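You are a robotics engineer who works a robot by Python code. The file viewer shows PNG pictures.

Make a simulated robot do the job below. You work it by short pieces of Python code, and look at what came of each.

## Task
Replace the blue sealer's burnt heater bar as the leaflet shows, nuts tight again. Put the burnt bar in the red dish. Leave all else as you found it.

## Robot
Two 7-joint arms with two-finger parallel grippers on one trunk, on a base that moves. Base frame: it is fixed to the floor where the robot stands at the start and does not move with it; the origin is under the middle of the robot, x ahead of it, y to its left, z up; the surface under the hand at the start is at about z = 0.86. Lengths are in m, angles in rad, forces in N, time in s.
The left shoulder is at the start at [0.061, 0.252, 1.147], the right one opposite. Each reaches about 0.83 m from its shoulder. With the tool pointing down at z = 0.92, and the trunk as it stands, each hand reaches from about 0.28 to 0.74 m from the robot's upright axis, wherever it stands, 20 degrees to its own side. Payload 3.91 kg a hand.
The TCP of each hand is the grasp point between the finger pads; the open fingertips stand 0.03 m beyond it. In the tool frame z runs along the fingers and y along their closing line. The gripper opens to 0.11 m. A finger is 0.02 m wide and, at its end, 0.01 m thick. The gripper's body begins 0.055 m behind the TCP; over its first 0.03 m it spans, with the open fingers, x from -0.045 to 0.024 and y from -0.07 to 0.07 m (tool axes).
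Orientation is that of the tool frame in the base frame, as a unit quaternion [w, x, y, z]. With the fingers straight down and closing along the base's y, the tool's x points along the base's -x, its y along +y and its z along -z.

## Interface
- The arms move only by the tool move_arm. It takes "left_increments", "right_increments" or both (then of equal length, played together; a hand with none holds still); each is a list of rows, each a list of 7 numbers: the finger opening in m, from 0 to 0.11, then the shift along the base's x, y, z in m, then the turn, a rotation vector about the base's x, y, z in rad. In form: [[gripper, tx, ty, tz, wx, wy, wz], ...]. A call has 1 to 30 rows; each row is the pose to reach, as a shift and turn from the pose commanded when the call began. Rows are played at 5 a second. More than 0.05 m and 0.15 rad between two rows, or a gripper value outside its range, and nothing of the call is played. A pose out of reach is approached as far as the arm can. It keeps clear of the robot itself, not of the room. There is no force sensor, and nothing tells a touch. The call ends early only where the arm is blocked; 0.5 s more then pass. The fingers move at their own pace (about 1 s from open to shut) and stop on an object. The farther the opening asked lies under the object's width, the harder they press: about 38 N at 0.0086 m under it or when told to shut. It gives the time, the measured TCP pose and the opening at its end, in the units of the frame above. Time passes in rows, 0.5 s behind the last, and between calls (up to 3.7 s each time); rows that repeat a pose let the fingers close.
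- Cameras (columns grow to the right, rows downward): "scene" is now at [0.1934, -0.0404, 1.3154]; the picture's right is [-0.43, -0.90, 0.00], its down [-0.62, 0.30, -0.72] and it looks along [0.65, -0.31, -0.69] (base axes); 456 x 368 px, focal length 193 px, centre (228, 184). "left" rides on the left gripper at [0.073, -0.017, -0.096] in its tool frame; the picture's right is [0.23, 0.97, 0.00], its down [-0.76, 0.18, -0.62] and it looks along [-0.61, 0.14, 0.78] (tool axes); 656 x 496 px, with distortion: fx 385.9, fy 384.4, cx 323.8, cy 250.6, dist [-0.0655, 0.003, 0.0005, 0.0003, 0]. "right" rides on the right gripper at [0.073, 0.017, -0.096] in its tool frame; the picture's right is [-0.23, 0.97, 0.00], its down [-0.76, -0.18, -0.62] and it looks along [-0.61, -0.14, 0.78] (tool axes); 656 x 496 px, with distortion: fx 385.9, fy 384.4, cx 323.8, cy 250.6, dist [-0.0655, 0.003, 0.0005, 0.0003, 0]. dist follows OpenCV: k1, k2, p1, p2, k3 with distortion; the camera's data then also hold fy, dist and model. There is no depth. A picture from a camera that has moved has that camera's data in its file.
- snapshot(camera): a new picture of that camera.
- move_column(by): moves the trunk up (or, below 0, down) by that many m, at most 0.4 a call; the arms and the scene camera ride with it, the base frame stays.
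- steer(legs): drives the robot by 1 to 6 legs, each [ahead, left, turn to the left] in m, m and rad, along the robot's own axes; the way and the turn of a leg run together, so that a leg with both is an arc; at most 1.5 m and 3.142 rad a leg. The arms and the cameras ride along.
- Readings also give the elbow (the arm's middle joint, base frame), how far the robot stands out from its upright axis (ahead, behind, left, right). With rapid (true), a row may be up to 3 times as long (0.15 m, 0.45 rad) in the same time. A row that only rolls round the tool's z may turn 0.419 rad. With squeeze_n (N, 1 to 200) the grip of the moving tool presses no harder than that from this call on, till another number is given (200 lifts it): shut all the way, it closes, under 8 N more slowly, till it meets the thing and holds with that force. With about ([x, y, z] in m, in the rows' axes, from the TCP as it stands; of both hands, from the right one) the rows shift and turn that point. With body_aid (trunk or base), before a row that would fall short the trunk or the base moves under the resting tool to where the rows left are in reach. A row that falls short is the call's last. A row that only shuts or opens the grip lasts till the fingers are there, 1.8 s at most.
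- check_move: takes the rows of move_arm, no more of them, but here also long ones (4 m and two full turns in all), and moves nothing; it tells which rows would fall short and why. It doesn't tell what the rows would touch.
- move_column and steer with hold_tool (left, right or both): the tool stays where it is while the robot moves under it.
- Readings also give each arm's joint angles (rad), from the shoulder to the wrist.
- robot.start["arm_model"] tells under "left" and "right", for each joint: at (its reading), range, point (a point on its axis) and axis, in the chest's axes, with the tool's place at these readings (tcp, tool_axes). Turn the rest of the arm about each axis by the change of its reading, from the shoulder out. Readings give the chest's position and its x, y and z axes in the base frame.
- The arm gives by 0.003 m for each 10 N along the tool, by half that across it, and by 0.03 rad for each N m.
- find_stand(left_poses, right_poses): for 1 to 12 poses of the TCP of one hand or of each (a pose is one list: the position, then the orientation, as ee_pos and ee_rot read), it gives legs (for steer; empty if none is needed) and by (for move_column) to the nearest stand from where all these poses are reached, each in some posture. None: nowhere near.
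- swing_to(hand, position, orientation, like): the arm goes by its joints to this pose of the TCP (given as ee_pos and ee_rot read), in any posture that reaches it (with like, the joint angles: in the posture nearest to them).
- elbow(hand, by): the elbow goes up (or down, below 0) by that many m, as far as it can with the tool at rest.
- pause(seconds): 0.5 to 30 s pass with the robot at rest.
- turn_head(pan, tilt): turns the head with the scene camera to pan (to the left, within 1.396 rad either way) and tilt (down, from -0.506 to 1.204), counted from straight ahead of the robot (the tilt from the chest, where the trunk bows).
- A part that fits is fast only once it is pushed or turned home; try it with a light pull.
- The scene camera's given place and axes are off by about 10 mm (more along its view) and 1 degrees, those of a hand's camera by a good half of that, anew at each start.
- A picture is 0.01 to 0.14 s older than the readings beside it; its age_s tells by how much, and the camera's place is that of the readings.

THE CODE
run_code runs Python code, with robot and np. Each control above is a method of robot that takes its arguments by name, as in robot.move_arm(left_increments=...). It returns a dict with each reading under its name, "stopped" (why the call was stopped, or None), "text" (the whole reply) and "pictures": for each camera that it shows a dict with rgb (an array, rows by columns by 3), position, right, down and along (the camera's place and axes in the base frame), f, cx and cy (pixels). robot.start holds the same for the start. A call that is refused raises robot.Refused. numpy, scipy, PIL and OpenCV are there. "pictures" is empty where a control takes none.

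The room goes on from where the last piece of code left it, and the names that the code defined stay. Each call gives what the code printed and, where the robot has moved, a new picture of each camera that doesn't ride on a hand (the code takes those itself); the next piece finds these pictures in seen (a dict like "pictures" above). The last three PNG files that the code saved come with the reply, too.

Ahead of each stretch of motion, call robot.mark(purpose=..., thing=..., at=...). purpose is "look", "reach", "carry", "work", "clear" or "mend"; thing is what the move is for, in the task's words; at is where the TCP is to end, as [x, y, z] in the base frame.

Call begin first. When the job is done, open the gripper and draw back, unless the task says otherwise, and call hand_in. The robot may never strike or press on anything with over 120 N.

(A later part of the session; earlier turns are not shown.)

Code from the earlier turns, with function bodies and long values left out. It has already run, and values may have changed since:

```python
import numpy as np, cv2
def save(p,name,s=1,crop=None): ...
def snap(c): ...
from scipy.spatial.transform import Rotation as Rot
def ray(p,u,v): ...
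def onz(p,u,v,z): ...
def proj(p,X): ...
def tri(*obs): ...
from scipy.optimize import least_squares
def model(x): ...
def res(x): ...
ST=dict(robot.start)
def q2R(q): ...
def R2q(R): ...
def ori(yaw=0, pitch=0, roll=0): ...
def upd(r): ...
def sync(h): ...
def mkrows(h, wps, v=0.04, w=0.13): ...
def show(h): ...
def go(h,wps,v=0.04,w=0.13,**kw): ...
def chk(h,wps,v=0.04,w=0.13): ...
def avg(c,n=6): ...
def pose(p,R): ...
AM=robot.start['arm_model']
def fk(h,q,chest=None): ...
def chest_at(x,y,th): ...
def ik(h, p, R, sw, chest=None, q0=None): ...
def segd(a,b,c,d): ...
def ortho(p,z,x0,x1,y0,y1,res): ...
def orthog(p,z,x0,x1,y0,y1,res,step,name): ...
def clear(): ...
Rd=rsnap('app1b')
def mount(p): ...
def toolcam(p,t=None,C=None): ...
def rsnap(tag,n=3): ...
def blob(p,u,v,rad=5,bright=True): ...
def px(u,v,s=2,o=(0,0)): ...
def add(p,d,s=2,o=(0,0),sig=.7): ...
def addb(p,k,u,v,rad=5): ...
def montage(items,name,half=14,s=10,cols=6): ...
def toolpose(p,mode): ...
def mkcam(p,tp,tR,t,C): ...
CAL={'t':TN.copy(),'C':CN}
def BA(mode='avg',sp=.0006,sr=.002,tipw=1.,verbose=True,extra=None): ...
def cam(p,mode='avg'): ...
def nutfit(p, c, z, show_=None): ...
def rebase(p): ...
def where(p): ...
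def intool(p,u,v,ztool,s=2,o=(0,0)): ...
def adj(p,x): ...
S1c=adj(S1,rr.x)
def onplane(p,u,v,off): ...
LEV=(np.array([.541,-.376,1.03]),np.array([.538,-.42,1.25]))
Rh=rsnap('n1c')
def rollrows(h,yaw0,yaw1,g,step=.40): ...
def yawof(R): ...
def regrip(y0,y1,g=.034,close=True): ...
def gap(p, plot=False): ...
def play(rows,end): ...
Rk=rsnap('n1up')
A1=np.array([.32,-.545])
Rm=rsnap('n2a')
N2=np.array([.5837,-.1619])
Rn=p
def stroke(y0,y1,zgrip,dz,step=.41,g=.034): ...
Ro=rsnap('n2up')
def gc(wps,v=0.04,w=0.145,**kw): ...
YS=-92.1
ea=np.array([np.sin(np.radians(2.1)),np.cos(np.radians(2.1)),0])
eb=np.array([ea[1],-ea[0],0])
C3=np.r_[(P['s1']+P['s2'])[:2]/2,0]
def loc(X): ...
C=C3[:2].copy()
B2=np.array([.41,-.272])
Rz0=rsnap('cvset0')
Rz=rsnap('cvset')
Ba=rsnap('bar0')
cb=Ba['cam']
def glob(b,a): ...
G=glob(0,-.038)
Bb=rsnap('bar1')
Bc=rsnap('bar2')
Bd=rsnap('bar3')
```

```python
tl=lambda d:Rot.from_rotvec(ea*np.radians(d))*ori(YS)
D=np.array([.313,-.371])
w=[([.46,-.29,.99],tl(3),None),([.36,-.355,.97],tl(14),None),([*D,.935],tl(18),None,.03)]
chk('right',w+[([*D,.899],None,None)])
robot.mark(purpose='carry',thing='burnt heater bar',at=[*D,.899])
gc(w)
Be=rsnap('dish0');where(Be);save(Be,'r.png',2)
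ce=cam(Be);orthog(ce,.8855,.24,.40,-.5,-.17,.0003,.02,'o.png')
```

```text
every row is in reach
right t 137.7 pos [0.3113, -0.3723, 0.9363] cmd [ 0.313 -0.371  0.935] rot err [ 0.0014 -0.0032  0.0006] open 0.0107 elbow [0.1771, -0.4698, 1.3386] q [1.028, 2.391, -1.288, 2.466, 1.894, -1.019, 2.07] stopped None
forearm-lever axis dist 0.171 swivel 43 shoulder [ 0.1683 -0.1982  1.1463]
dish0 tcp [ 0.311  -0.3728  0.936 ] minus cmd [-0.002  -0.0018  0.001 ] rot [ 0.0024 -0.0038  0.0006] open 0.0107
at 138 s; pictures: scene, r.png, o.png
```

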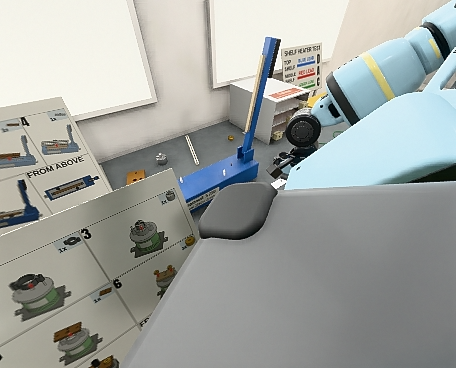

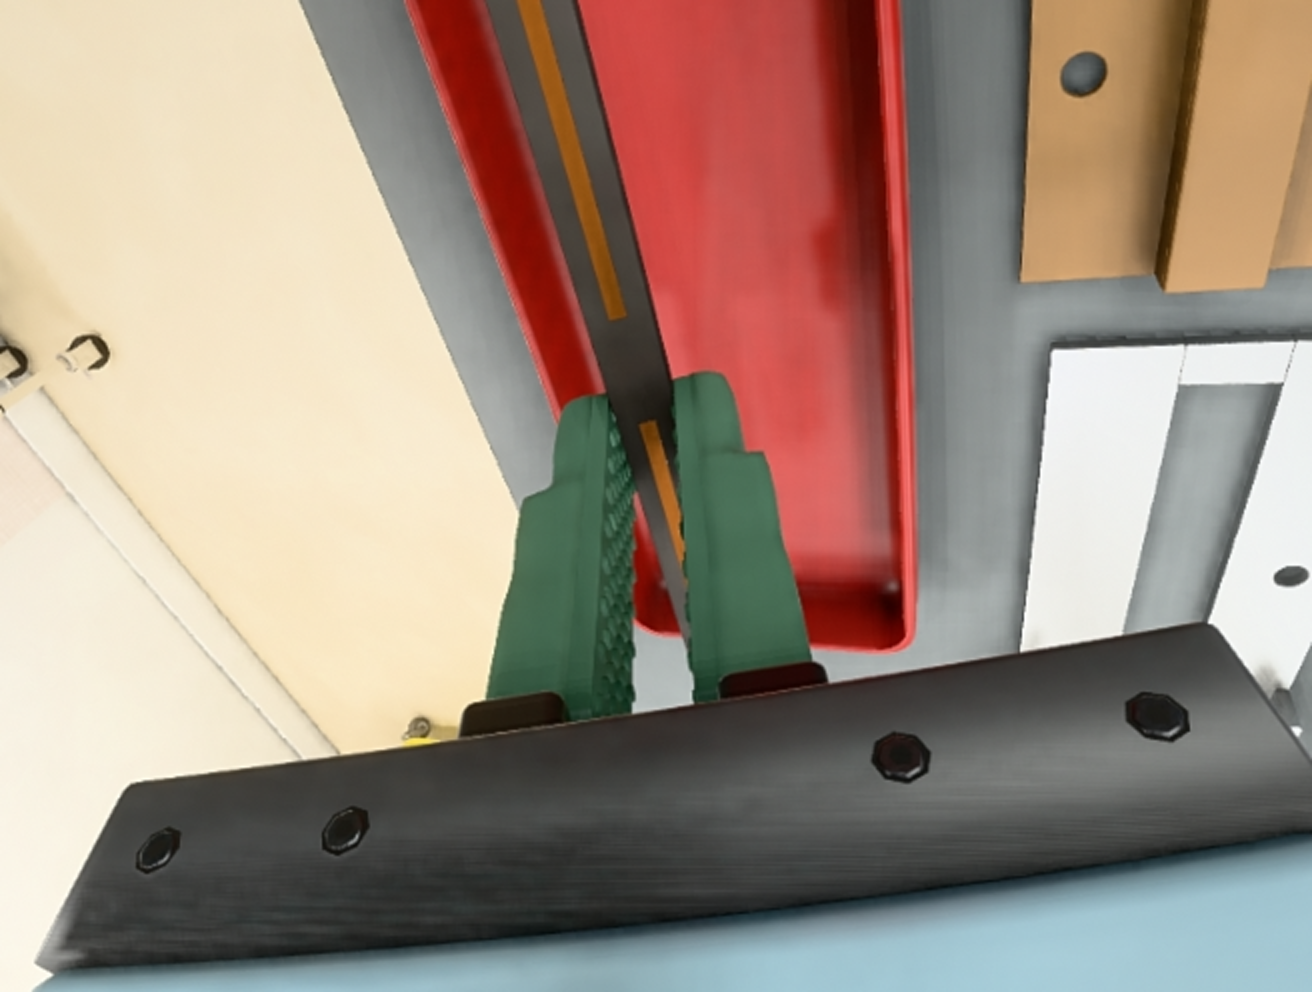

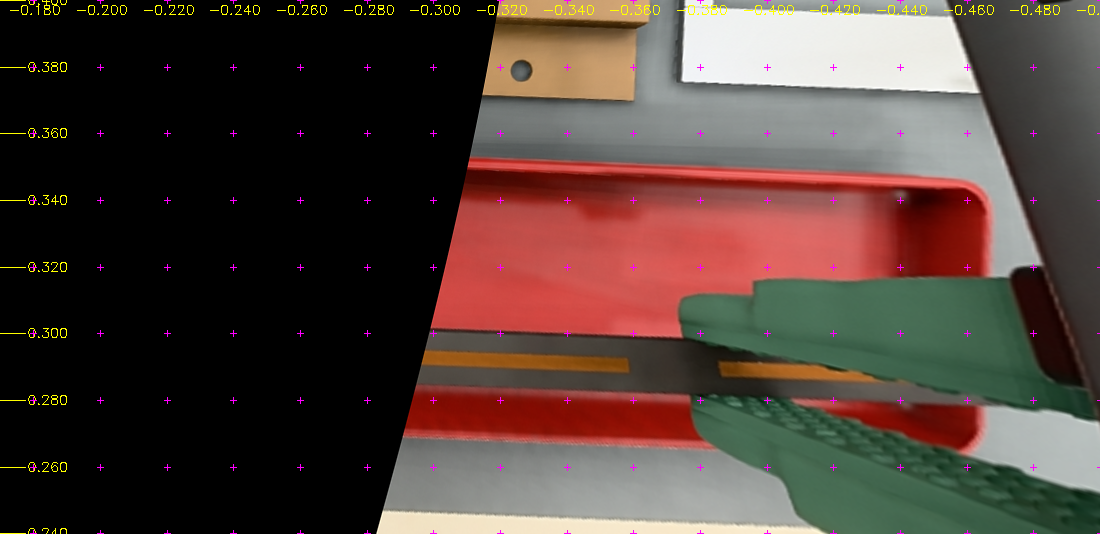

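```python
D=np.array([.315,-.37])
gc([([*D,.907],None,None,.015),([*D,.8992],None,None,.008),(None,None,.021)])
Bf=rsnap('dish1');where(Bf);save(Bf,'r0.png',2)
cm=Rm['cam']
a_=onz(cm,*px(1107,379),.867);b_=onz(cm,*px(1311,349),.867);print(a_,b_,np.degrees(np.arctan2(*(b_-a_)[[1,0]])))
print(onz(S1c,*px(594,757,7,(140,30)),.867),onz(S1c,*px(628,966,7,(140,30)),.867))
for p in ([.757,-.3066,.892],[.757,-.3066,.99],[.68,-.24,1.0]):
  for q0 in (np.array([-.5,2.2,.5,1.2,2,-1.1,1]),np.array([2.2,.8,-2,1.2,2,-1.1,1])):
    for sw in (0,30,45,60):
        q,e,s,pts=ik('right',np.array(p),ori(-21.5),sw,q0=q0);print(p,np.round(q,2),'err %.3f sw %.0f lever %.3f upper %.3f'%(e,s,segd(pts[4],pts[5],*LEV),segd(pts[1],pts[3],*LEV)),pts[3])
```

```text
right t 138.7 pos [0.3132, -0.3714, 0.8999] cmd [ 0.315  -0.37    0.8992] rot err [ 0.0028 -0.0018  0.0004] open 0.0212 elbow [0.2083, -0.4803, 1.3174] q [0.977, 2.281, -1.339, 2.436, 1.789, -0.939, 2.149] stopped None
forearm-lever axis dist 0.167 swivel 41 shoulder [ 0.1683 -0.1982  1.1463]
dish1 tcp [ 0.3139 -0.3713  0.8999] minus cmd [-0.0011 -0.0013  0.0007] rot [ 0.0027 -0.0014  0.0004] open 0.0212
[ 0.7016 -0.2845  0.867 ] [ 0.7706 -0.3098  0.867 ] -20.104516315691765
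[ 0.8974 -0.3531  0.867 ] [ 0.6966 -0.2793  0.867 ]
[0.757, -0.3066, 0.892] [-0.7   2.43 -0.02  0.9   2.84 -1.01  0.33] err 0.000 sw 15 lever 0.116 upper 0.139 [ 0.4823 -0.2846  1.2209]
[0.757, -0.3066, 0.892] [-0.72  2.32  0.24  0.9   2.54 -1.06  0.46] err 0.000 sw 30 lever 0.091 upper 0.116 [ 0.476  -0.3121  1.2094]
[0.757, -0.3066, 0.892] [-0.78  2.21  0.53  0.9   2.26 -1.14  0.55] err 0.000 sw 45 lever 0.069 upper 0.100 [ 0.4699 -0.3346  1.1917]
[0.757, -0.3066, 0.892] [-0.91  2.13  0.87  0.9   2.   -1.24  0.62] err 0.000 sw 60 lever 0.051 upper 0.091 [ 0.4642 -0.3517  1.1685]
[0.757, -0.3066, 0.892] [ 2.34  0.95 -2.55  0.9   2.2  -1.17  0.57] err 0.000 sw 48 lever 0.065 upper 0.098 [ 0.4689 -0.3383  1.1868]
[0.757, -0.3066, 0.892] [ 2.34  0.95 -2.55  0.9   2.2  -1.17  0.57] err 0.000 sw 48 lever 0.065 upper 0.097 [ 0.4687 -0.3386  1.187 ]
[0.757, -0.3066, 0.892] [ 2.34  0.95 -2.55  0.9   2.2  -1.16  0.57] err 0.000 sw 48 lever 0.065 upper 0.097 [ 0.4686 -0.3388  1.187 ]
[0.757, -0.3066, 0.892] [ 2.24  1.01 -2.27  0.9   2.   -1.24  0.62] err 0.000 sw 60 lever 0.051 upper 0.091 [ 0.4642 -0.3517  1.1685]
[0.757, -0.3066, 0.99] [-0.49  2.47 -0.12  0.93  2.84 -1.16  0.33] err 0.000 sw 16 lever 0.125 upper 0.156 [ 0.4642 -0.2845  1.2751]
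[0.757, -0.3066, 0.99] [-0.48  2.36  0.11  0.93  2.58 -1.21  0.44] err 0.000 sw 30 lever 0.102 upper 0.135 [ 0.46   -0.3108  1.2639]
[0.757, -0.3066, 0.99] [-0.52  2.25  0.37  0.93  2.32 -1.29  0.54] err 0.000 sw 45 lever 0.079 upper 0.116 [ 0.4567 -0.3345  1.2455]
[0.757, -0.3066, 0.99] [-0.62  2.16  0.69  0.93  2.07 -1.39  0.61] err 0.000 sw 60 lever 0.060 upper 0.103 [ 0.4547 -0.3528  1.2216]
[0.757, -0.3066, 0.99] [ 2.55  0.96 -2.55  0.92  2.14 -1.36  0.59] err 0.000 sw 56 lever 0.065 upper 0.106 [ 0.4555 -0.3479  1.2283]
[0.757, -0.3066, 0.99] [ 2.55  0.96 -2.55  0.92  2.13 -1.36  0.6 ] err 0.000 sw 56 lever 0.065 upper 0.106 [ 0.4553 -0.3483  1.2284]
[0.757, -0.3066, 0.99] [ 2.55  0.96 -2.55  0.92  2.13 -1.36  0.6 ] err 0.000 sw 56 lever 0.065 upper 0.106 [ 0.4552 -0.3484  1.2285]
[0.757, -0.3066, 0.99] [ 2.52  0.98 -2.46  0.93  2.07 -1.39  0.61] err 0.000 sw 60 lever 0.060 upper 0.103 [ 0.4547 -0.3528  1.2216]
[0.68, -0.24, 1.0] [-0.18  2.55 -0.17  1.47  2.7  -0.94  0.6 ] err 0.000 sw 20 lever 0.155 upper 0.204 [ 0.4193 -0.2859  1.3486]
[0.68, -0.24, 1.0] [-0.17  2.44 -0.05  1.47  2.51 -1.    0.72] err 0.000 sw 30 lever 0.133 upper 0.181 [ 0.4181 -0.3149  1.335 ]
[0.68, -0.24, 1.0] [-0.18  2.27  0.16  1.47  2.25 -1.13  0.87] err 0.000 sw 45 lever 0.098 upper 0.148 [ 0.4174 -0.3547  1.3046]
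[0.68, -0.24, 1.0] [-0.26  2.11  0.43  1.47  2.02 -1.28  0.97] err 0.000 sw 60 lever 0.070 upper 0.126 [ 0.4183 -0.3854  1.265 ]
[0.68, -0.24, 1.0] [ 2.8   1.1  -2.55  1.47  1.93 -1.36  1.01] err 0.000 sw 67 lever 0.060 upper 0.121 [ 0.4195 -0.3955  1.2442]
[0.68, -0.24, 1.0] [ 2.8   1.1  -2.55  1.47  1.92 -1.36  1.01] err 0.000 sw 67 lever 0.060 upper 0.121 [ 0.4194 -0.3957  1.2441]
[0.68, -0.24, 1.0] [ 2.8   1.1  -2.55  1.47  1.92 -1.36  1.01] err 0.000 sw 67 lever 0.060 upper 0.121 [ 0.4193 -0.3958  1.244 ]
[0.68, -0.24, 1.0] [ 2.8   1.1  -2.55  1.47  1.92 -1.36  1.01] err 0.000 sw 67 lever 0.060 upper 0.121 [ 0.4193 -0.3959  1.244 ]
at 139 s; pictures: scene, r0.png
```

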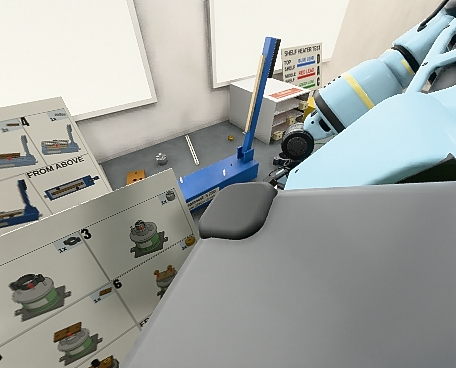

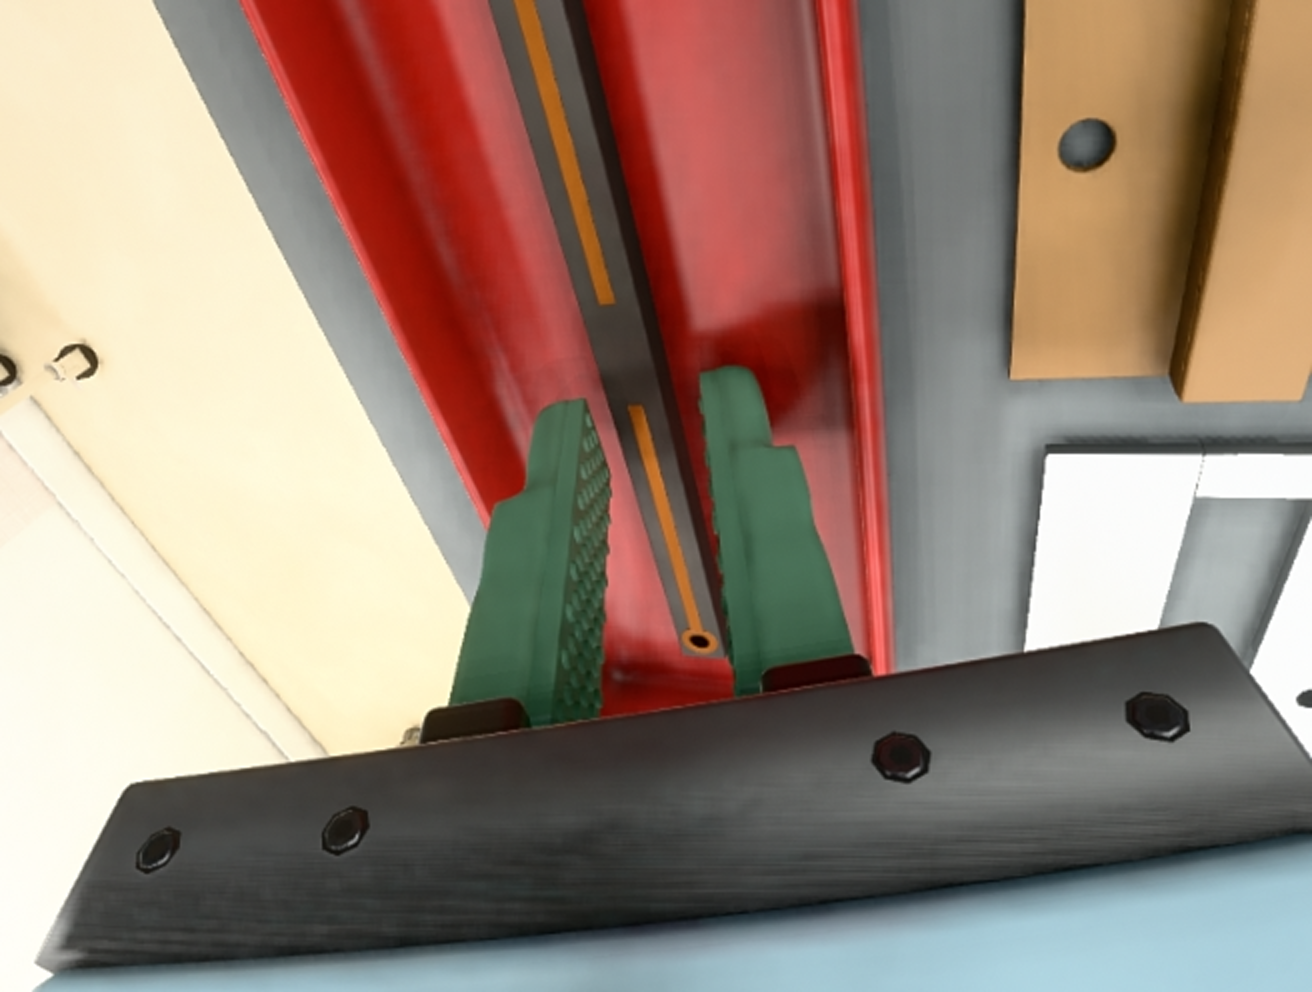

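```python
def swv(pts):
    s,e,w=pts[1],pts[3],pts[5];u=(w-s)/np.linalg.norm(w-s)
    up=np.array([0,0,1.])-u*u[2];up/=np.linalg.norm(up);out=np.cross(u,up)
    return np.degrees(np.arctan2((e-s)@out,(e-s)@up))
def sim(q,wps,chest=None,k=0.,W=np.ones(7),pr=True):
    q=np.array(q,float);p,T,_,_=fk('right',q,chest);Rr=Rot.from_matrix(T);mid=np.mean(AM['right']['range'],1)
    for wp in wps:
        P_=np.array(wp[0]);Q=Rr if wp[1] is None else wp[1];rv=(Q*Rr.inv()).as_rotvec();n=int(max(np.linalg.norm(P_-p)/.008,np.linalg.norm(rv)/.04))+1;dm=1
        for i in range(1,n+1):
            for _ in range(2):
                t,T,pts,ax=fk('right',q,chest)
                J=np.vstack([np.cross(ax,t-pts).T,ax.T])
                e=np.r_[p+(P_-p)*i/n-t,(Rot.from_rotvec(rv*i/n)*Rr*Rot.from_matrix(T).inv()).as_rotvec()]
                Jp=(J*W).T@np.linalg.inv((J*W)@J.T+1e-6*np.eye(6));q=q+Jp@e+k*(np.eye(7)-Jp@J)@(mid-q)
            dm=min(dm,segd(pts[4],pts[5],*LEV))
        p,Rr=P_,Q
        if pr: print('   ',P_,np.round(q,2),'sw %.0f min lever %.3f'%(swv(pts),dm))
    return q
for k in (0,.002):
    print('test: expect [-0.06 2.24 .25 1.9 2.06 -1.09 2.8] sw52')
    q=sim([1.274,2.456,-1.756,2.049,1.899,-.742,.147],[([*A1,.93],None),([.36,-.47,.99],ori(-35)),([.48,-.30,1.02],ori(-70)),([*N2,1.0],ori(-107))],k=k)
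    print('test: expect sw71');sim([-.124,2.236,.232,1.918,2.007,-1.014,2.824],[([*N2,.967],ori(40)),([*N2,.967],ori(193))],k=k)
path=[([.32,-.37,.95],tl(18)),([.46,-.28,1.02],ori(-70)),([.62,-.2,1.02],ori(-45)),([.73,-.24,1.0],ori(-20)),([.757,-.305,.96],None),([.757,-.305,.892],None)]
for st in[(0,0,26.9),(0,.08,26.9),(0,.04,37)]:
    print(st);ch=chest_at(*st)
    q0,_,_,_=ik('right',np.array([.315,-.37,.9]),tl(18),42,ch)
    sim(q0,path,ch,k=.001)
```

```text
test: expect [-0.06 2.24 .25 1.9 2.06 -1.09 2.8] sw52
    [ 0.32  -0.545  0.93 ] [ 1.27  2.53 -1.68  2.06  1.96 -0.83  0.1 ] sw 43 min lever 0.265
    [ 0.36 -0.47  0.99] [ 1.08  2.61 -1.36  2.24  2.08 -0.86  0.6 ] sw 42 min lever 0.190
    [ 0.48 -0.3   1.02] [ 0.53  2.56 -0.61  2.24  2.36 -0.77  1.64] sw 30 min lever 0.111
    [ 0.5837 -0.1619  1.    ] [-0.02  2.74 -0.18  1.91  2.74 -0.72  2.3 ] sw 15 min lever 0.128
test: expect sw71
    [ 0.5837 -0.1619  0.967 ] [-0.25  2.05  0.5   1.92  1.84 -1.22  0.34] sw 65 min lever 0.099
    [ 0.5837 -0.1619  0.967 ] [-0.36  1.98  0.67  1.92  1.77 -1.31 -2.3 ] sw 71 min lever 0.090
test: expect [-0.06 2.24 .25 1.9 2.06 -1.09 2.8] sw52
    [ 0.32  -0.545  0.93 ] [ 1.27  2.53 -1.68  2.06  1.96 -0.83  0.1 ] sw 43 min lever 0.265
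    [ 0.36 -0.47  0.99] [ 1.09  2.6  -1.36  2.24  2.07 -0.87  0.61] sw 42 min lever 0.190
    [ 0.48 -0.3   1.02] [ 0.56  2.51 -0.6   2.24  2.29 -0.81  1.69] sw 34 min lever 0.111
    [ 0.5837 -0.1619  1.    ] [-0.01  2.66 -0.12  1.91  2.59 -0.76  2.42] sw 21 min lever 0.128
test: expect sw71
    [ 0.5837 -0.1619  0.967 ] [-0.24  2.07  0.47  1.92  1.85 -1.2   0.34] sw 63 min lever 0.101
    [ 0.5837 -0.1619  0.967 ] [-0.31  2.01  0.59  1.92  1.8  -1.27 -2.31] sw 68 min lever 0.094
(0, 0, 26.9)
    [ 0.32 -0.37  0.95] [ 1.04  2.39 -1.24  2.45  1.94 -1.07  2.07] sw 46 min lever 0.163
    [ 0.46 -0.28  1.02] [ 0.96  2.14 -0.61  2.33  1.92 -1.23  2.08] sw 64 min lever 0.143
    [ 0.62 -0.2   1.02] [-0.07  2.1   0.35  1.75  1.99 -1.28  1.6 ] sw 62 min lever 0.092
    [ 0.73 -0.24  1.  ] [-0.46  2.21  0.53  1.18  2.11 -1.3   0.79] sw 56 min lever 0.084
    [ 0.757 -0.305  0.96 ] [-0.64  2.18  0.57  0.94  2.16 -1.29  0.57] sw 53 min lever 0.066
    [ 0.757 -0.305  0.892] [-0.81  2.19  0.6   0.91  2.2  -1.16  0.55] sw 48 min lever 0.065
(0, 0.08, 26.9)
    [ 0.32 -0.37  0.95] [ 1.15  2.44 -1.42  2.25  1.94 -1.14  1.79] sw 45 min lever 0.163
    [ 0.46 -0.28  1.02] [ 1.13  2.25 -0.89  2.22  1.95 -1.21  1.78] sw 62 min lever 0.143
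    [ 0.62 -0.2   1.02] [ 0.13  1.87  0.24  1.72  1.84 -1.45  1.47] sw 74 min lever 0.100
    [ 0.73 -0.24  1.  ] [-0.41  2.1   0.48  1.11  2.08 -1.34  0.63] sw 58 min lever 0.108
    [ 0.757 -0.305  0.96 ] [-0.68  2.12  0.56  0.75  2.2  -1.33  0.35] sw 52 min lever 0.103
    [ 0.757 -0.305  0.892] [-0.88  2.13  0.6   0.71  2.27 -1.22  0.32] sw 46 min lever 0.101
(0, 0.04, 37)
    [ 0.32 -0.37  0.95] [ 1.27  2.64 -1.63  2.34  1.9  -1.12  1.79] sw 45 min lever 0.163
    [ 0.46 -0.28  1.02] [ 1.25  2.47 -1.1   2.33  1.97 -1.14  1.78] sw 59 min lever 0.143
    [ 0.62 -0.2   1.02] [ 0.91  1.89 -0.53  1.86  1.83 -1.44  1.55] sw 75 min lever 0.099
    [ 0.73 -0.24  1.  ] [ 1.08  1.34 -0.24  1.32  1.27 -1.9   0.79] sw 115 min lever 0.061
    [ 0.757 -0.305  0.96 ] [ 1.09  1.32 -0.27  1.04  1.2  -1.79  0.54] sw 115 min lever 0.049
    [ 0.757 -0.305  0.892] [ 0.94  1.28 -0.25  1.02  1.22 -1.64  0.53] sw 109 min lever 0.041
at 139 s; pictures: none, as the robot has not moved
```

```python
robot.mark(purpose='clear',thing='burnt heater bar',at=[.39,-.385,.99])
gc([([.326,-.371,.935],None,.021,.02),([.39,-.385,.99],ori(-80),.03)])
Bg=rsnap('dish2');save(Bg,'r0.png',1)
robot.mark(purpose='reach',thing='new heater bar',at=[.39,-.305,.99])
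h=ST['robot x, y, heading'][2];before=np.array(ST['robot x, y, heading'])
r=robot.steer(legs=[[.08*np.sin(h),.08*np.cos(h),0]]);upd(r);print(r['text'])
sync('right');sync('left')
if not r['stopped'] and 'cut short' not in r['text']:
    gc([([.46,-.25,1.02],ori(-72),None),([.545,-.195,1.04],ori(-62),None)])
    Bh=rsnap('pins');where(Bh);save(Bh,'r.png',2)
```

```text
right t 140.2 pos [0.3907, -0.385, 0.9922] cmd [ 0.39  -0.385  0.99 ] rot err [ 0.0031 -0.0026  0.0024] open 0.0302 elbow [0.1344, -0.4765, 1.3312] q [1.194, 2.452, -1.148, 2.384, 1.908, -1.026, 1.833] stopped None
forearm-lever axis dist 0.151 swivel 55 shoulder [ 0.1672 -0.1977  1.1471]
clock: 142.1
left_ee_pos: [0.4728, 0.407, 1.2315]
left_ee_rot: [0.249, -0.223, 0.941, 0.06]
left_opening: 0.1098
left_joint angles: [2.471, 0.36, -1.435, 1.478, 1.499, -1.677, 1.11]
left_elbow: [0.1601, 0.5432, 1.2906]
right_ee_pos: [0.3902, -0.3048, 0.9912]
right_ee_rot: [0.0, 0.642, 0.767, 0.002]
right_opening: 0.0302
right_joint angles: [1.192, 2.452, -1.15, 2.386, 1.906, -1.025, 1.834]
right_elbow: [0.1382, -0.3945, 1.3306]
trunk travel left (down, up): [-0.41, 0.105]
robot x, y, heading: [-0.0015, 0.0842, 0.463]
stands out: [0.593, 0.287, 0.41, 0.576]
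chest position: [0.0379, 0.0996, 1.1557]
chest axes: [[0.8046, 0.4041, -0.4352], [-0.4487, 0.8937, 0.0004], [0.3891, 0.195, 0.9003]]
head pan, tilt: [-1.15, 0.764]
right t 143.8 pos [0.5463, -0.1942, 1.0384] cmd [ 0.545 -0.195  1.04 ] rot err [-0.0024  0.0038  0.0026] open 0.0302 elbow [0.3149, -0.3927, 1.2648] q [0.649, 1.936, -0.208, 2.011, 1.897, -1.429, 1.887] stopped None
forearm-lever axis dist 0.151 swivel 73 shoulder [ 0.1666 -0.117   1.1466]
pins tcp [ 0.5455 -0.1938  1.0379] minus cmd [ 0.0005  0.0012 -0.0021] rot [-0.0035  0.0038  0.0028] open 0.0302
at 144 s; pictures: scene, r0.png, r.png
```

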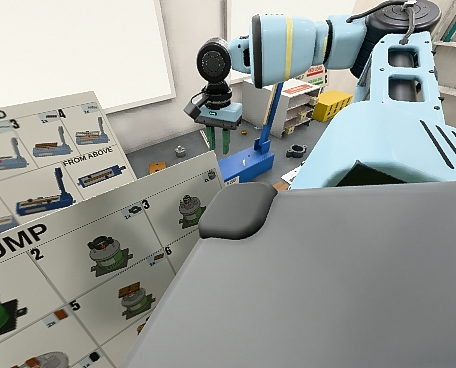

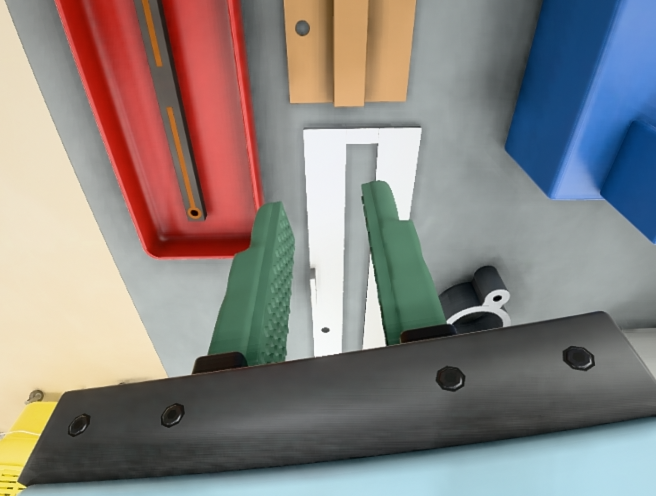

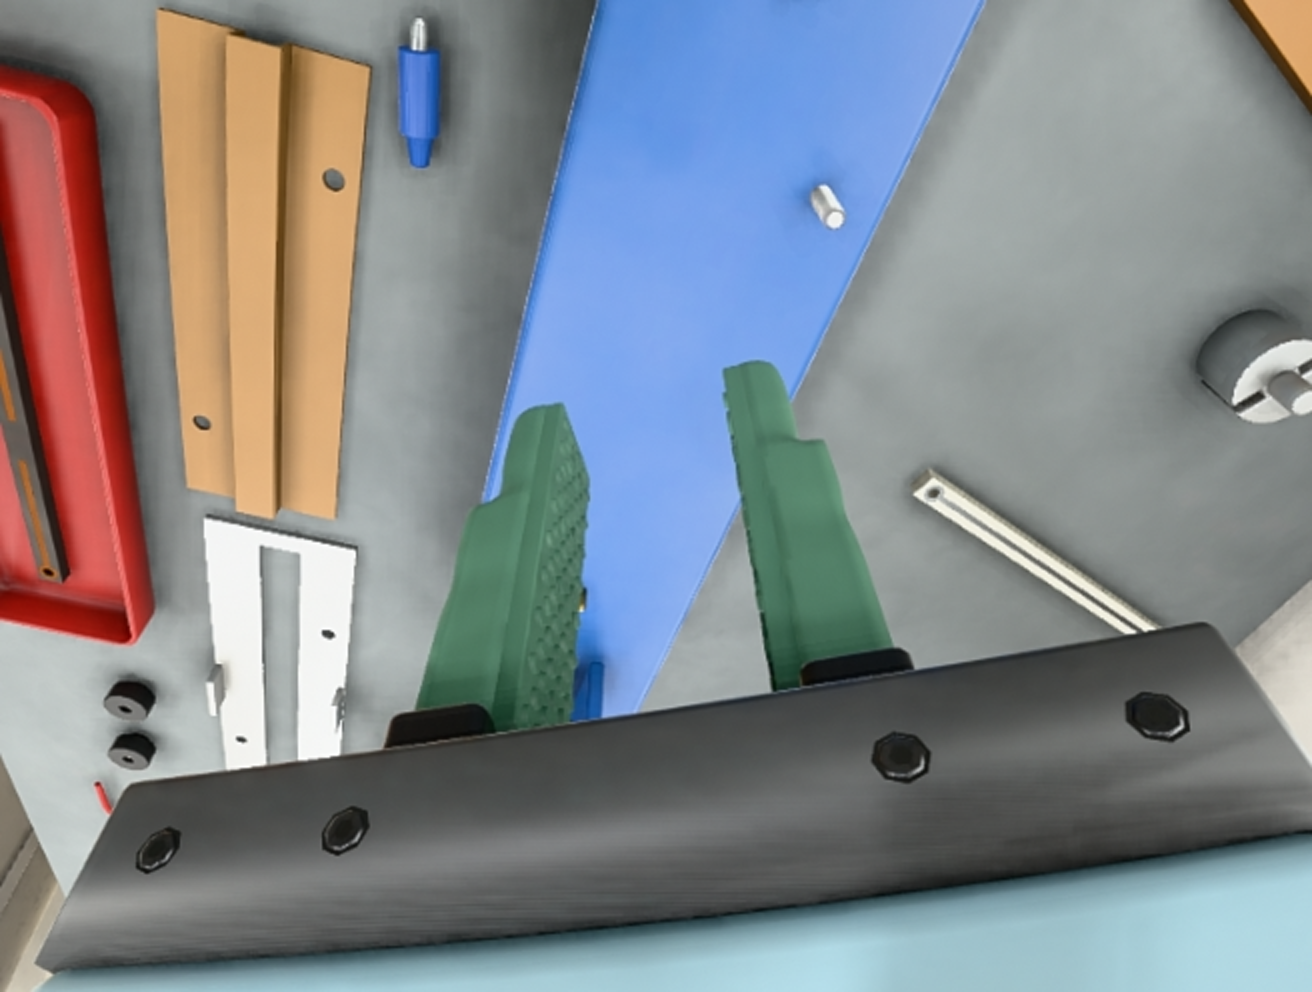

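```python
add(Bh,{'plug':(420,164),'nbh':(934,492),'s2':(834,217)})
r=BA(verbose=False);print(Bh['cam']['position']-cam(Bh)['position'])
ch=Bh['cam']
e1=[onz(ch,*px(u,v),.867) for u,v in[(934,492),(1140,626)]];print(e1,np.degrees(np.arctan2(*(e1[1]-e1[0])[[1,0]])))
for p in ([.66,-.215,1.02],[.73,-.27,1.0],[.756,-.3045,.96],[.756,-.3045,.892]):
    out=[]
    for sw in (45,60,75,90):
        q,e,s,pts=ik('right',np.array(p),ori(-25),sw,q0=np.array([-.3,2.1,.5,1.2,2,-1.1,1]));out.append('sw %.0f %.3f/%.3f e%.3f'%(s,segd(pts[4],pts[5],*LEV),segd(pts[1],pts[3],*LEV),e))
    print(p,out)
sim(ST['right_joint angles'],[([.66,-.215,1.02],ori(-40)),([.73,-.27,1.0],ori(-20)),([.756,-.3045,.96],None),([.756,-.3045,.892],None)],k=.001);
```

```text
avg cost 61.7 mount [ 0.01    0.0007 -0.0044 -0.0023  0.0047  0.0076  0.0002  0.0005  0.001 ] sd [0.0005 0.0003 0.0007 0.0019 0.0015 0.0017]
[-0.0004 -0.0002  0.0002]
[array([ 0.7014, -0.2848,  0.867 ]), array([ 0.8559, -0.3392,  0.867 ])] -19.407657632331695
[0.66, -0.215, 1.02] ['sw 45 0.150/0.205 e0.000', 'sw 60 0.123/0.179 e0.000', 'sw 75 0.103/0.164 e0.000', 'sw 90 0.090/0.154 e0.000']
[0.73, -0.27, 1.0] ['sw 45 0.123/0.172 e0.000', 'sw 60 0.102/0.155 e0.000', 'sw 75 0.087/0.144 e0.000', 'sw 90 0.077/0.136 e0.000']
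[0.756, -0.3045, 0.96] ['sw 45 0.111/0.160 e0.000', 'sw 60 0.096/0.148 e0.000', 'sw 75 0.085/0.141 e0.000', 'sw 90 0.078/0.136 e0.000']
[0.756, -0.3045, 0.892] ['sw 45 0.104/0.151 e0.000', 'sw 60 0.089/0.142 e0.000', 'sw 74 0.080/0.137 e0.000', 'sw 74 0.080/0.137 e0.000']
    [ 0.66  -0.215  1.02 ] [-0.03  2.01  0.26  1.51  1.98 -1.36  1.22] sw 65 min lever 0.116
    [ 0.73 -0.27  1.  ] [-0.4   2.09  0.43  1.04  2.11 -1.35  0.54] sw 57 min lever 0.105
    [ 0.756  -0.3045  0.96  ] [-0.68  2.14  0.52  0.74  2.24 -1.33  0.34] sw 50 min lever 0.104
    [ 0.756  -0.3045  0.892 ] [-0.87  2.15  0.57  0.7   2.3  -1.21  0.31] sw 45 min lever 0.104
at 144 s; pictures: none, as the robot has not moved
```

```python
yb=-19.6;db=np.array([np.cos(np.radians(yb)),np.sin(np.radians(yb))])
NB=np.array([.7014,-.2847])+.06*db
robot.mark(purpose='reach',thing='new heater bar',at=[*NB,.891])
gc([([.66,-.215,1.02],ori(-40),None),([.73,-.275,.995],ori(-22),None)])
if segd(*fk('right',ST['right_joint angles'])[2][4:6],*LEV)>.085:
    Bi0=rsnap('nb00');save(Bi0,'r0.png',2)
    gc([([*NB,.95],ori(yb),.026),([*NB,.93],None,None)],v=.03)
    Bi=rsnap('nb0');where(Bi);save(Bi,'r.png',2)
```

```text
right t 145.5 pos [0.7323, -0.274, 0.9934] cmd [ 0.73  -0.275  0.995] rot err [-0.0043 -0.0012  0.0037] open 0.0302 elbow [0.4295, -0.3042, 1.2364] q [-0.414, 2.079, 0.436, 1.035, 2.107, -1.344, 0.567] stopped None
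forearm-lever axis dist 0.104 swivel 57 shoulder [ 0.1683 -0.1158  1.1474]
right t 147.0 pos [0.7588, -0.3054, 0.9281] cmd [ 0.7579 -0.3048  0.93  ] rot err [-0.002   0.0003  0.0003] open 0.0262 elbow [0.4603, -0.274, 1.1911] q [-0.764, 2.138, 0.548, 0.726, 2.257, -1.276, 0.325] stopped None
forearm-lever axis dist 0.106 swivel 48 shoulder [ 0.1684 -0.1158  1.1474]
nb0 tcp [ 0.758  -0.3044  0.9277] minus cmd [ 0.0001  0.0004 -0.0023] rot [-0.0018  0.0014  0.0004] open 0.0262
at 147 s; pictures: scene, r0.png, r.png
```

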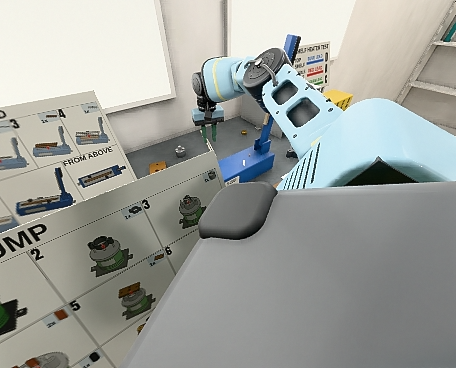

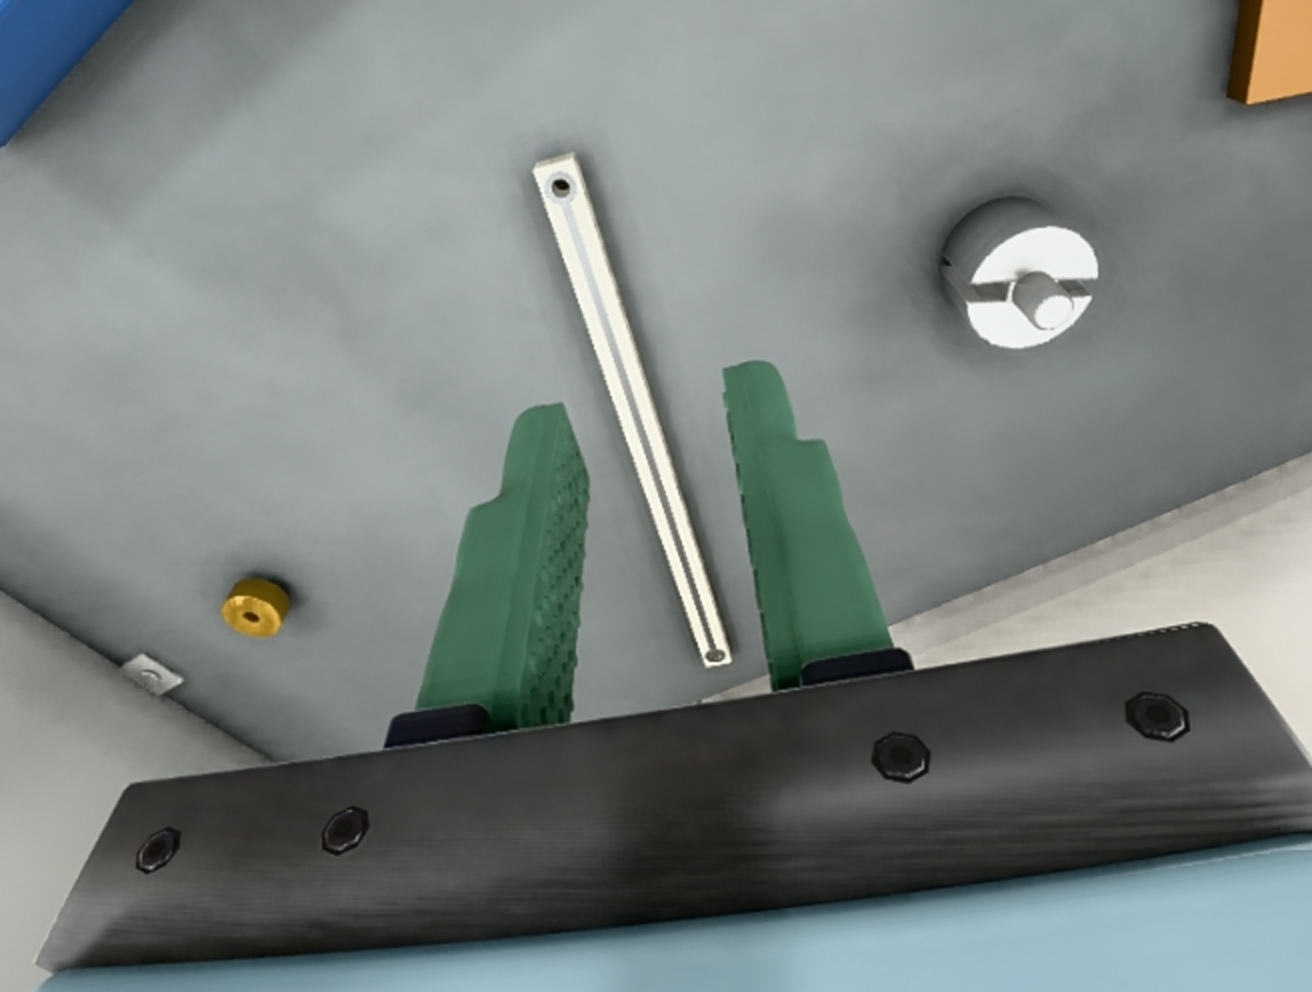

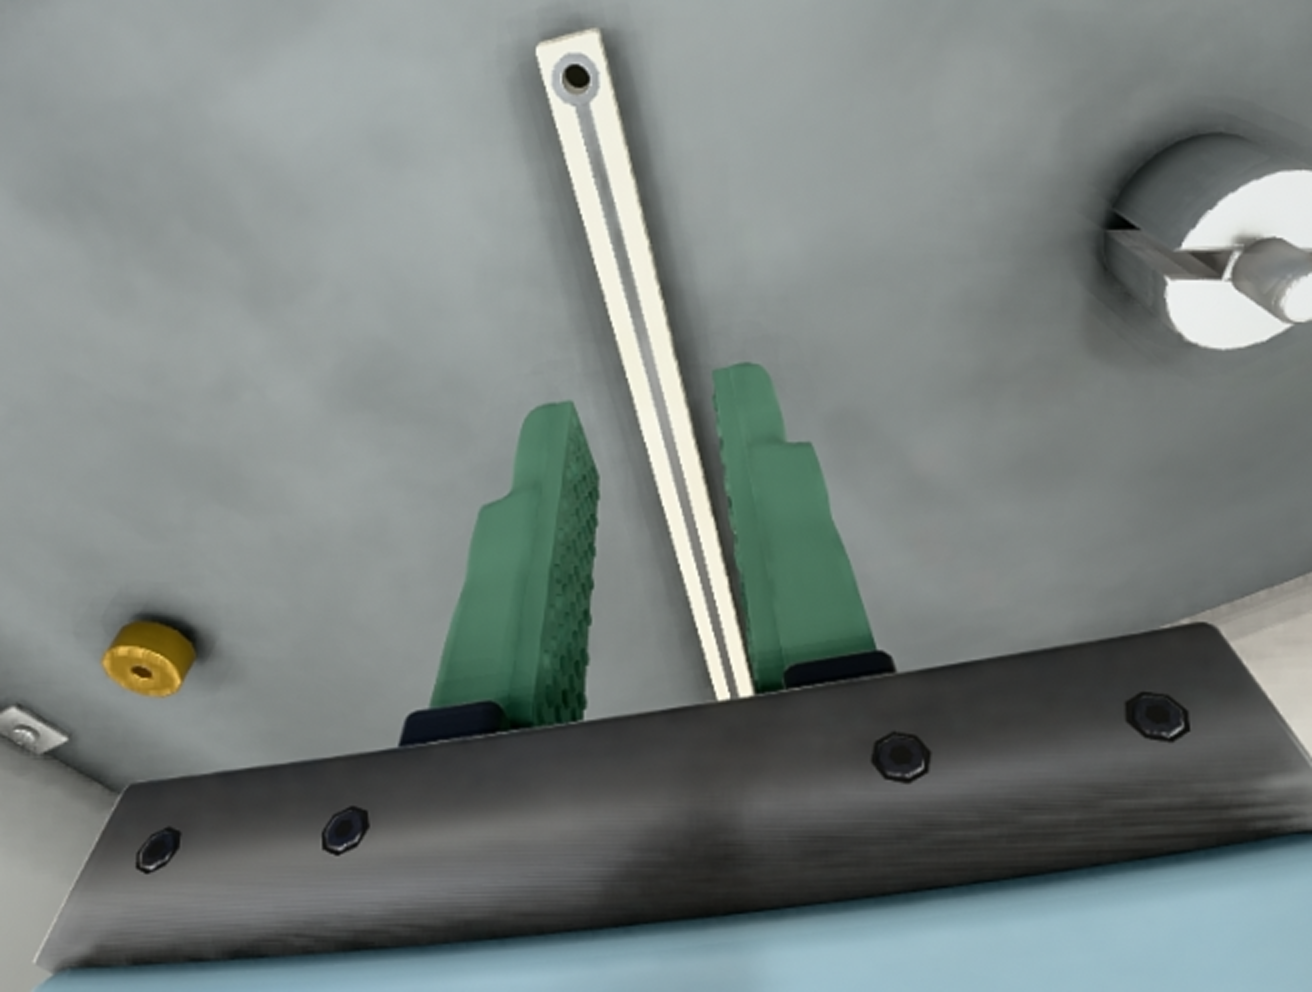

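```python
add(Bi0,{'nbh':(561,187),'brass':(250,617),'bolt':(152,678)});add(Bi,{'nbh':(576,79),'brass':(143,670),'bolt':(27,738)})
r=BA(verbose=False);P=CAL['P'];print(P['nbh'],P['brass'],Bi['cam']['position']-cam(Bi)['position'])
zt=P['nbh'][2];c0,c1=Bi0['cam'],Bi['cam']
h0=onz(c0,*px(561,187),zt);h1=onz(c0,*px(715,655),zt);print(h0,h1,np.linalg.norm(h1-h0),np.degrees(np.arctan2(*(h1-h0)[[1,0]])))
print([onz(c0,*px(u,v),zt) for u,v in[(533,170),(575,159),(704,667),(732,663)]])
g0=onz(c1,*px(576,79),zt);g1=onz(c1,*px(734,696),zt);print(g0,g1,np.degrees(np.arctan2(*(g1-g0)[[1,0]])))
# pins from the eyelets of the old bar
for p,uv in[(Rm,(445,233)),(Rn,(441,497)),(Ro,(462,423)),(Rd,(1168,34))]: print('L',[loc(onz(p['cam'],*px(*uv),z)) for z in(.931,.933)])
for p,uv in[(Rh,(412,284)),(Rk,(451,216)),(Ro,(1250,446)),(Ba,(725,633)),(Rd,(672,497))]: print('R',[loc(onz(p['cam'],*px(*uv),z)) for z in(.931,.933)])
montage([(Rm,'',px(445,233)),(Rn,'',px(441,497)),(Ro,'',px(462,423)),(Rh,'',px(412,284)),(Rk,'',px(451,216)),(Bi,'',px(576,79))],'m.png',half=22,s=12,cols=3)
```

```text
avg cost 62.0 mount [ 0.0099  0.0007 -0.0043 -0.0025  0.0046  0.0076  0.0002  0.0004  0.001 ] sd [0.0004 0.0003 0.0007 0.0019 0.0013 0.0014]
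[ 0.7013 -0.2847  0.8672] [ 0.7634 -0.5119  0.8658] [0.0002 0.0002 0.    ]
[ 0.7013 -0.2846  0.8672] [ 0.9007 -0.3578  0.8672] 0.21241004933002577 -20.1525012131936
[array([ 0.693 , -0.288 ,  0.8672]), array([ 0.6975, -0.2765,  0.8672]), array([ 0.905 , -0.3664,  0.8672]), array([ 0.91  , -0.3545,  0.8672])]
[ 0.7013 -0.2847  0.8672] [ 0.8809 -0.3505  0.8672] -20.12317459408299
L [array([-0.0006,  0.1054,  0.931 ]), array([0.0002, 0.1058, 0.933 ])]
L [array([-0.0004,  0.1067,  0.931 ]), array([0.0012, 0.1061, 0.933 ])]
L [array([-0.0002,  0.1067,  0.931 ]), array([0.0011, 0.1062, 0.933 ])]
L [array([0.0011, 0.1062, 0.931 ]), array([0.    , 0.1055, 0.933 ])]
R [array([ 0.0009, -0.1054,  0.931 ]), array([-0.0001, -0.1059,  0.933 ])]
R [array([ 0.0007, -0.1056,  0.931 ]), array([ 0.    , -0.1059,  0.933 ])]
R [array([-0.0008, -0.1074,  0.931 ]), array([ 0.0005, -0.1054,  0.933 ])]
R [array([-0.0002, -0.1079,  0.931 ]), array([ 0.    , -0.1056,  0.933 ])]
R [array([ 0.0003, -0.1065,  0.931 ]), array([-0.0008, -0.1054,  0.933 ])]
at 147 s; pictures: m.png
```

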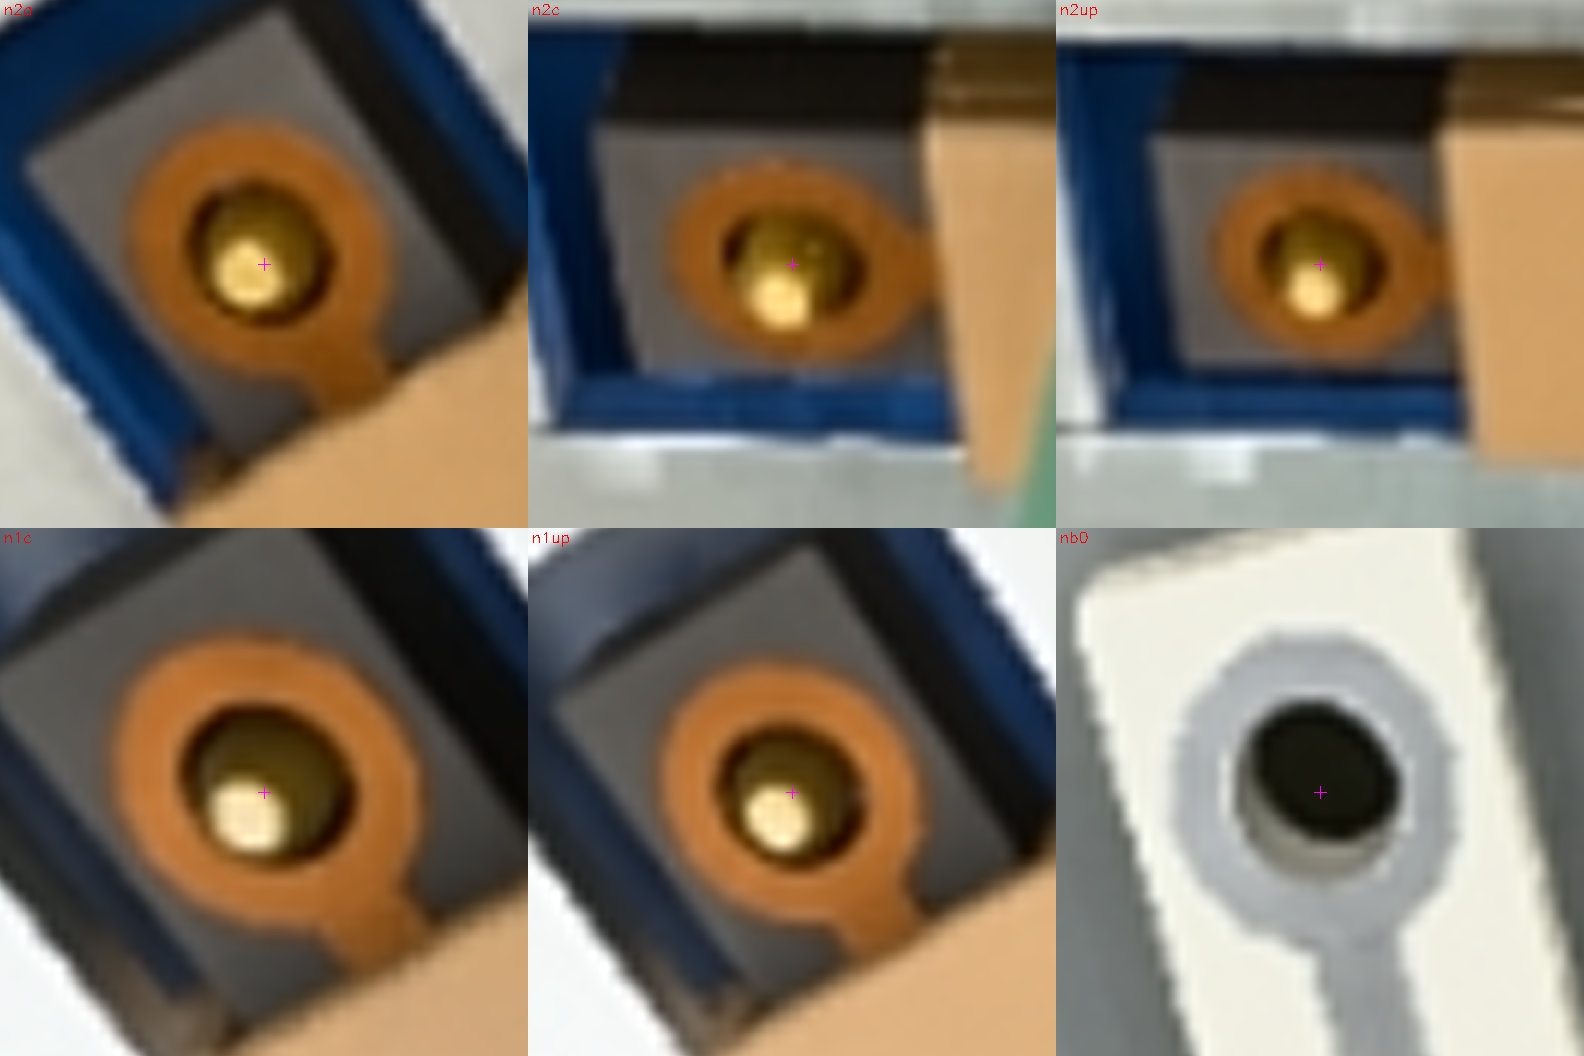

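```python
yb=-20.14;db=np.array([np.cos(np.radians(yb)),np.sin(np.radians(yb))])
NB=np.array([.7013,-.2847])+.06*db
gc([([*NB,.905],ori(yb),.022,.014),([*NB,.8925],None,None,.0045)])
Bj=rsnap('nb1');where(Bj);save(Bj,'r.png',2)
def pnp(p,obs,mode='avg',sp=.0008,sr=.003):
    # refine the tool pose of a picture from known points
    tp,tR=toolpose(p,mode)
    f=lambda x:np.r_[np.concatenate([(proj(mkcam(p,tp+x[:3],Rot.from_rotvec(x[3:])*tR,CAL['t'],CAL['C']),X)-uv)/s for X,uv,s in obs]),x[:3]/sp,x[3:]/sr]
    r=least_squares(f,np.zeros(6),x_scale=.001);return tp+r.x[:3],Rot.from_rotvec(r.x[3:])*tR,r.fun
```

```text
right t 148.3 pos [0.7573, -0.3045, 0.8922] cmd [ 0.7576 -0.3054  0.8925] rot err [-0.0039  0.0007 -0.0002] open 0.0222 elbow [0.463, -0.2675, 1.1699] q [-0.864, 2.142, 0.574, 0.71, 2.288, -1.213, 0.319] stopped None
forearm-lever axis dist 0.105 swivel 45 shoulder [ 0.1683 -0.1158  1.1474]
nb1 tcp [ 0.7572 -0.3039  0.892 ] minus cmd [-0.0004  0.0014 -0.0005] rot [-0.002   0.      0.0012] open 0.0222
at 148 s; pictures: scene, r.png
```

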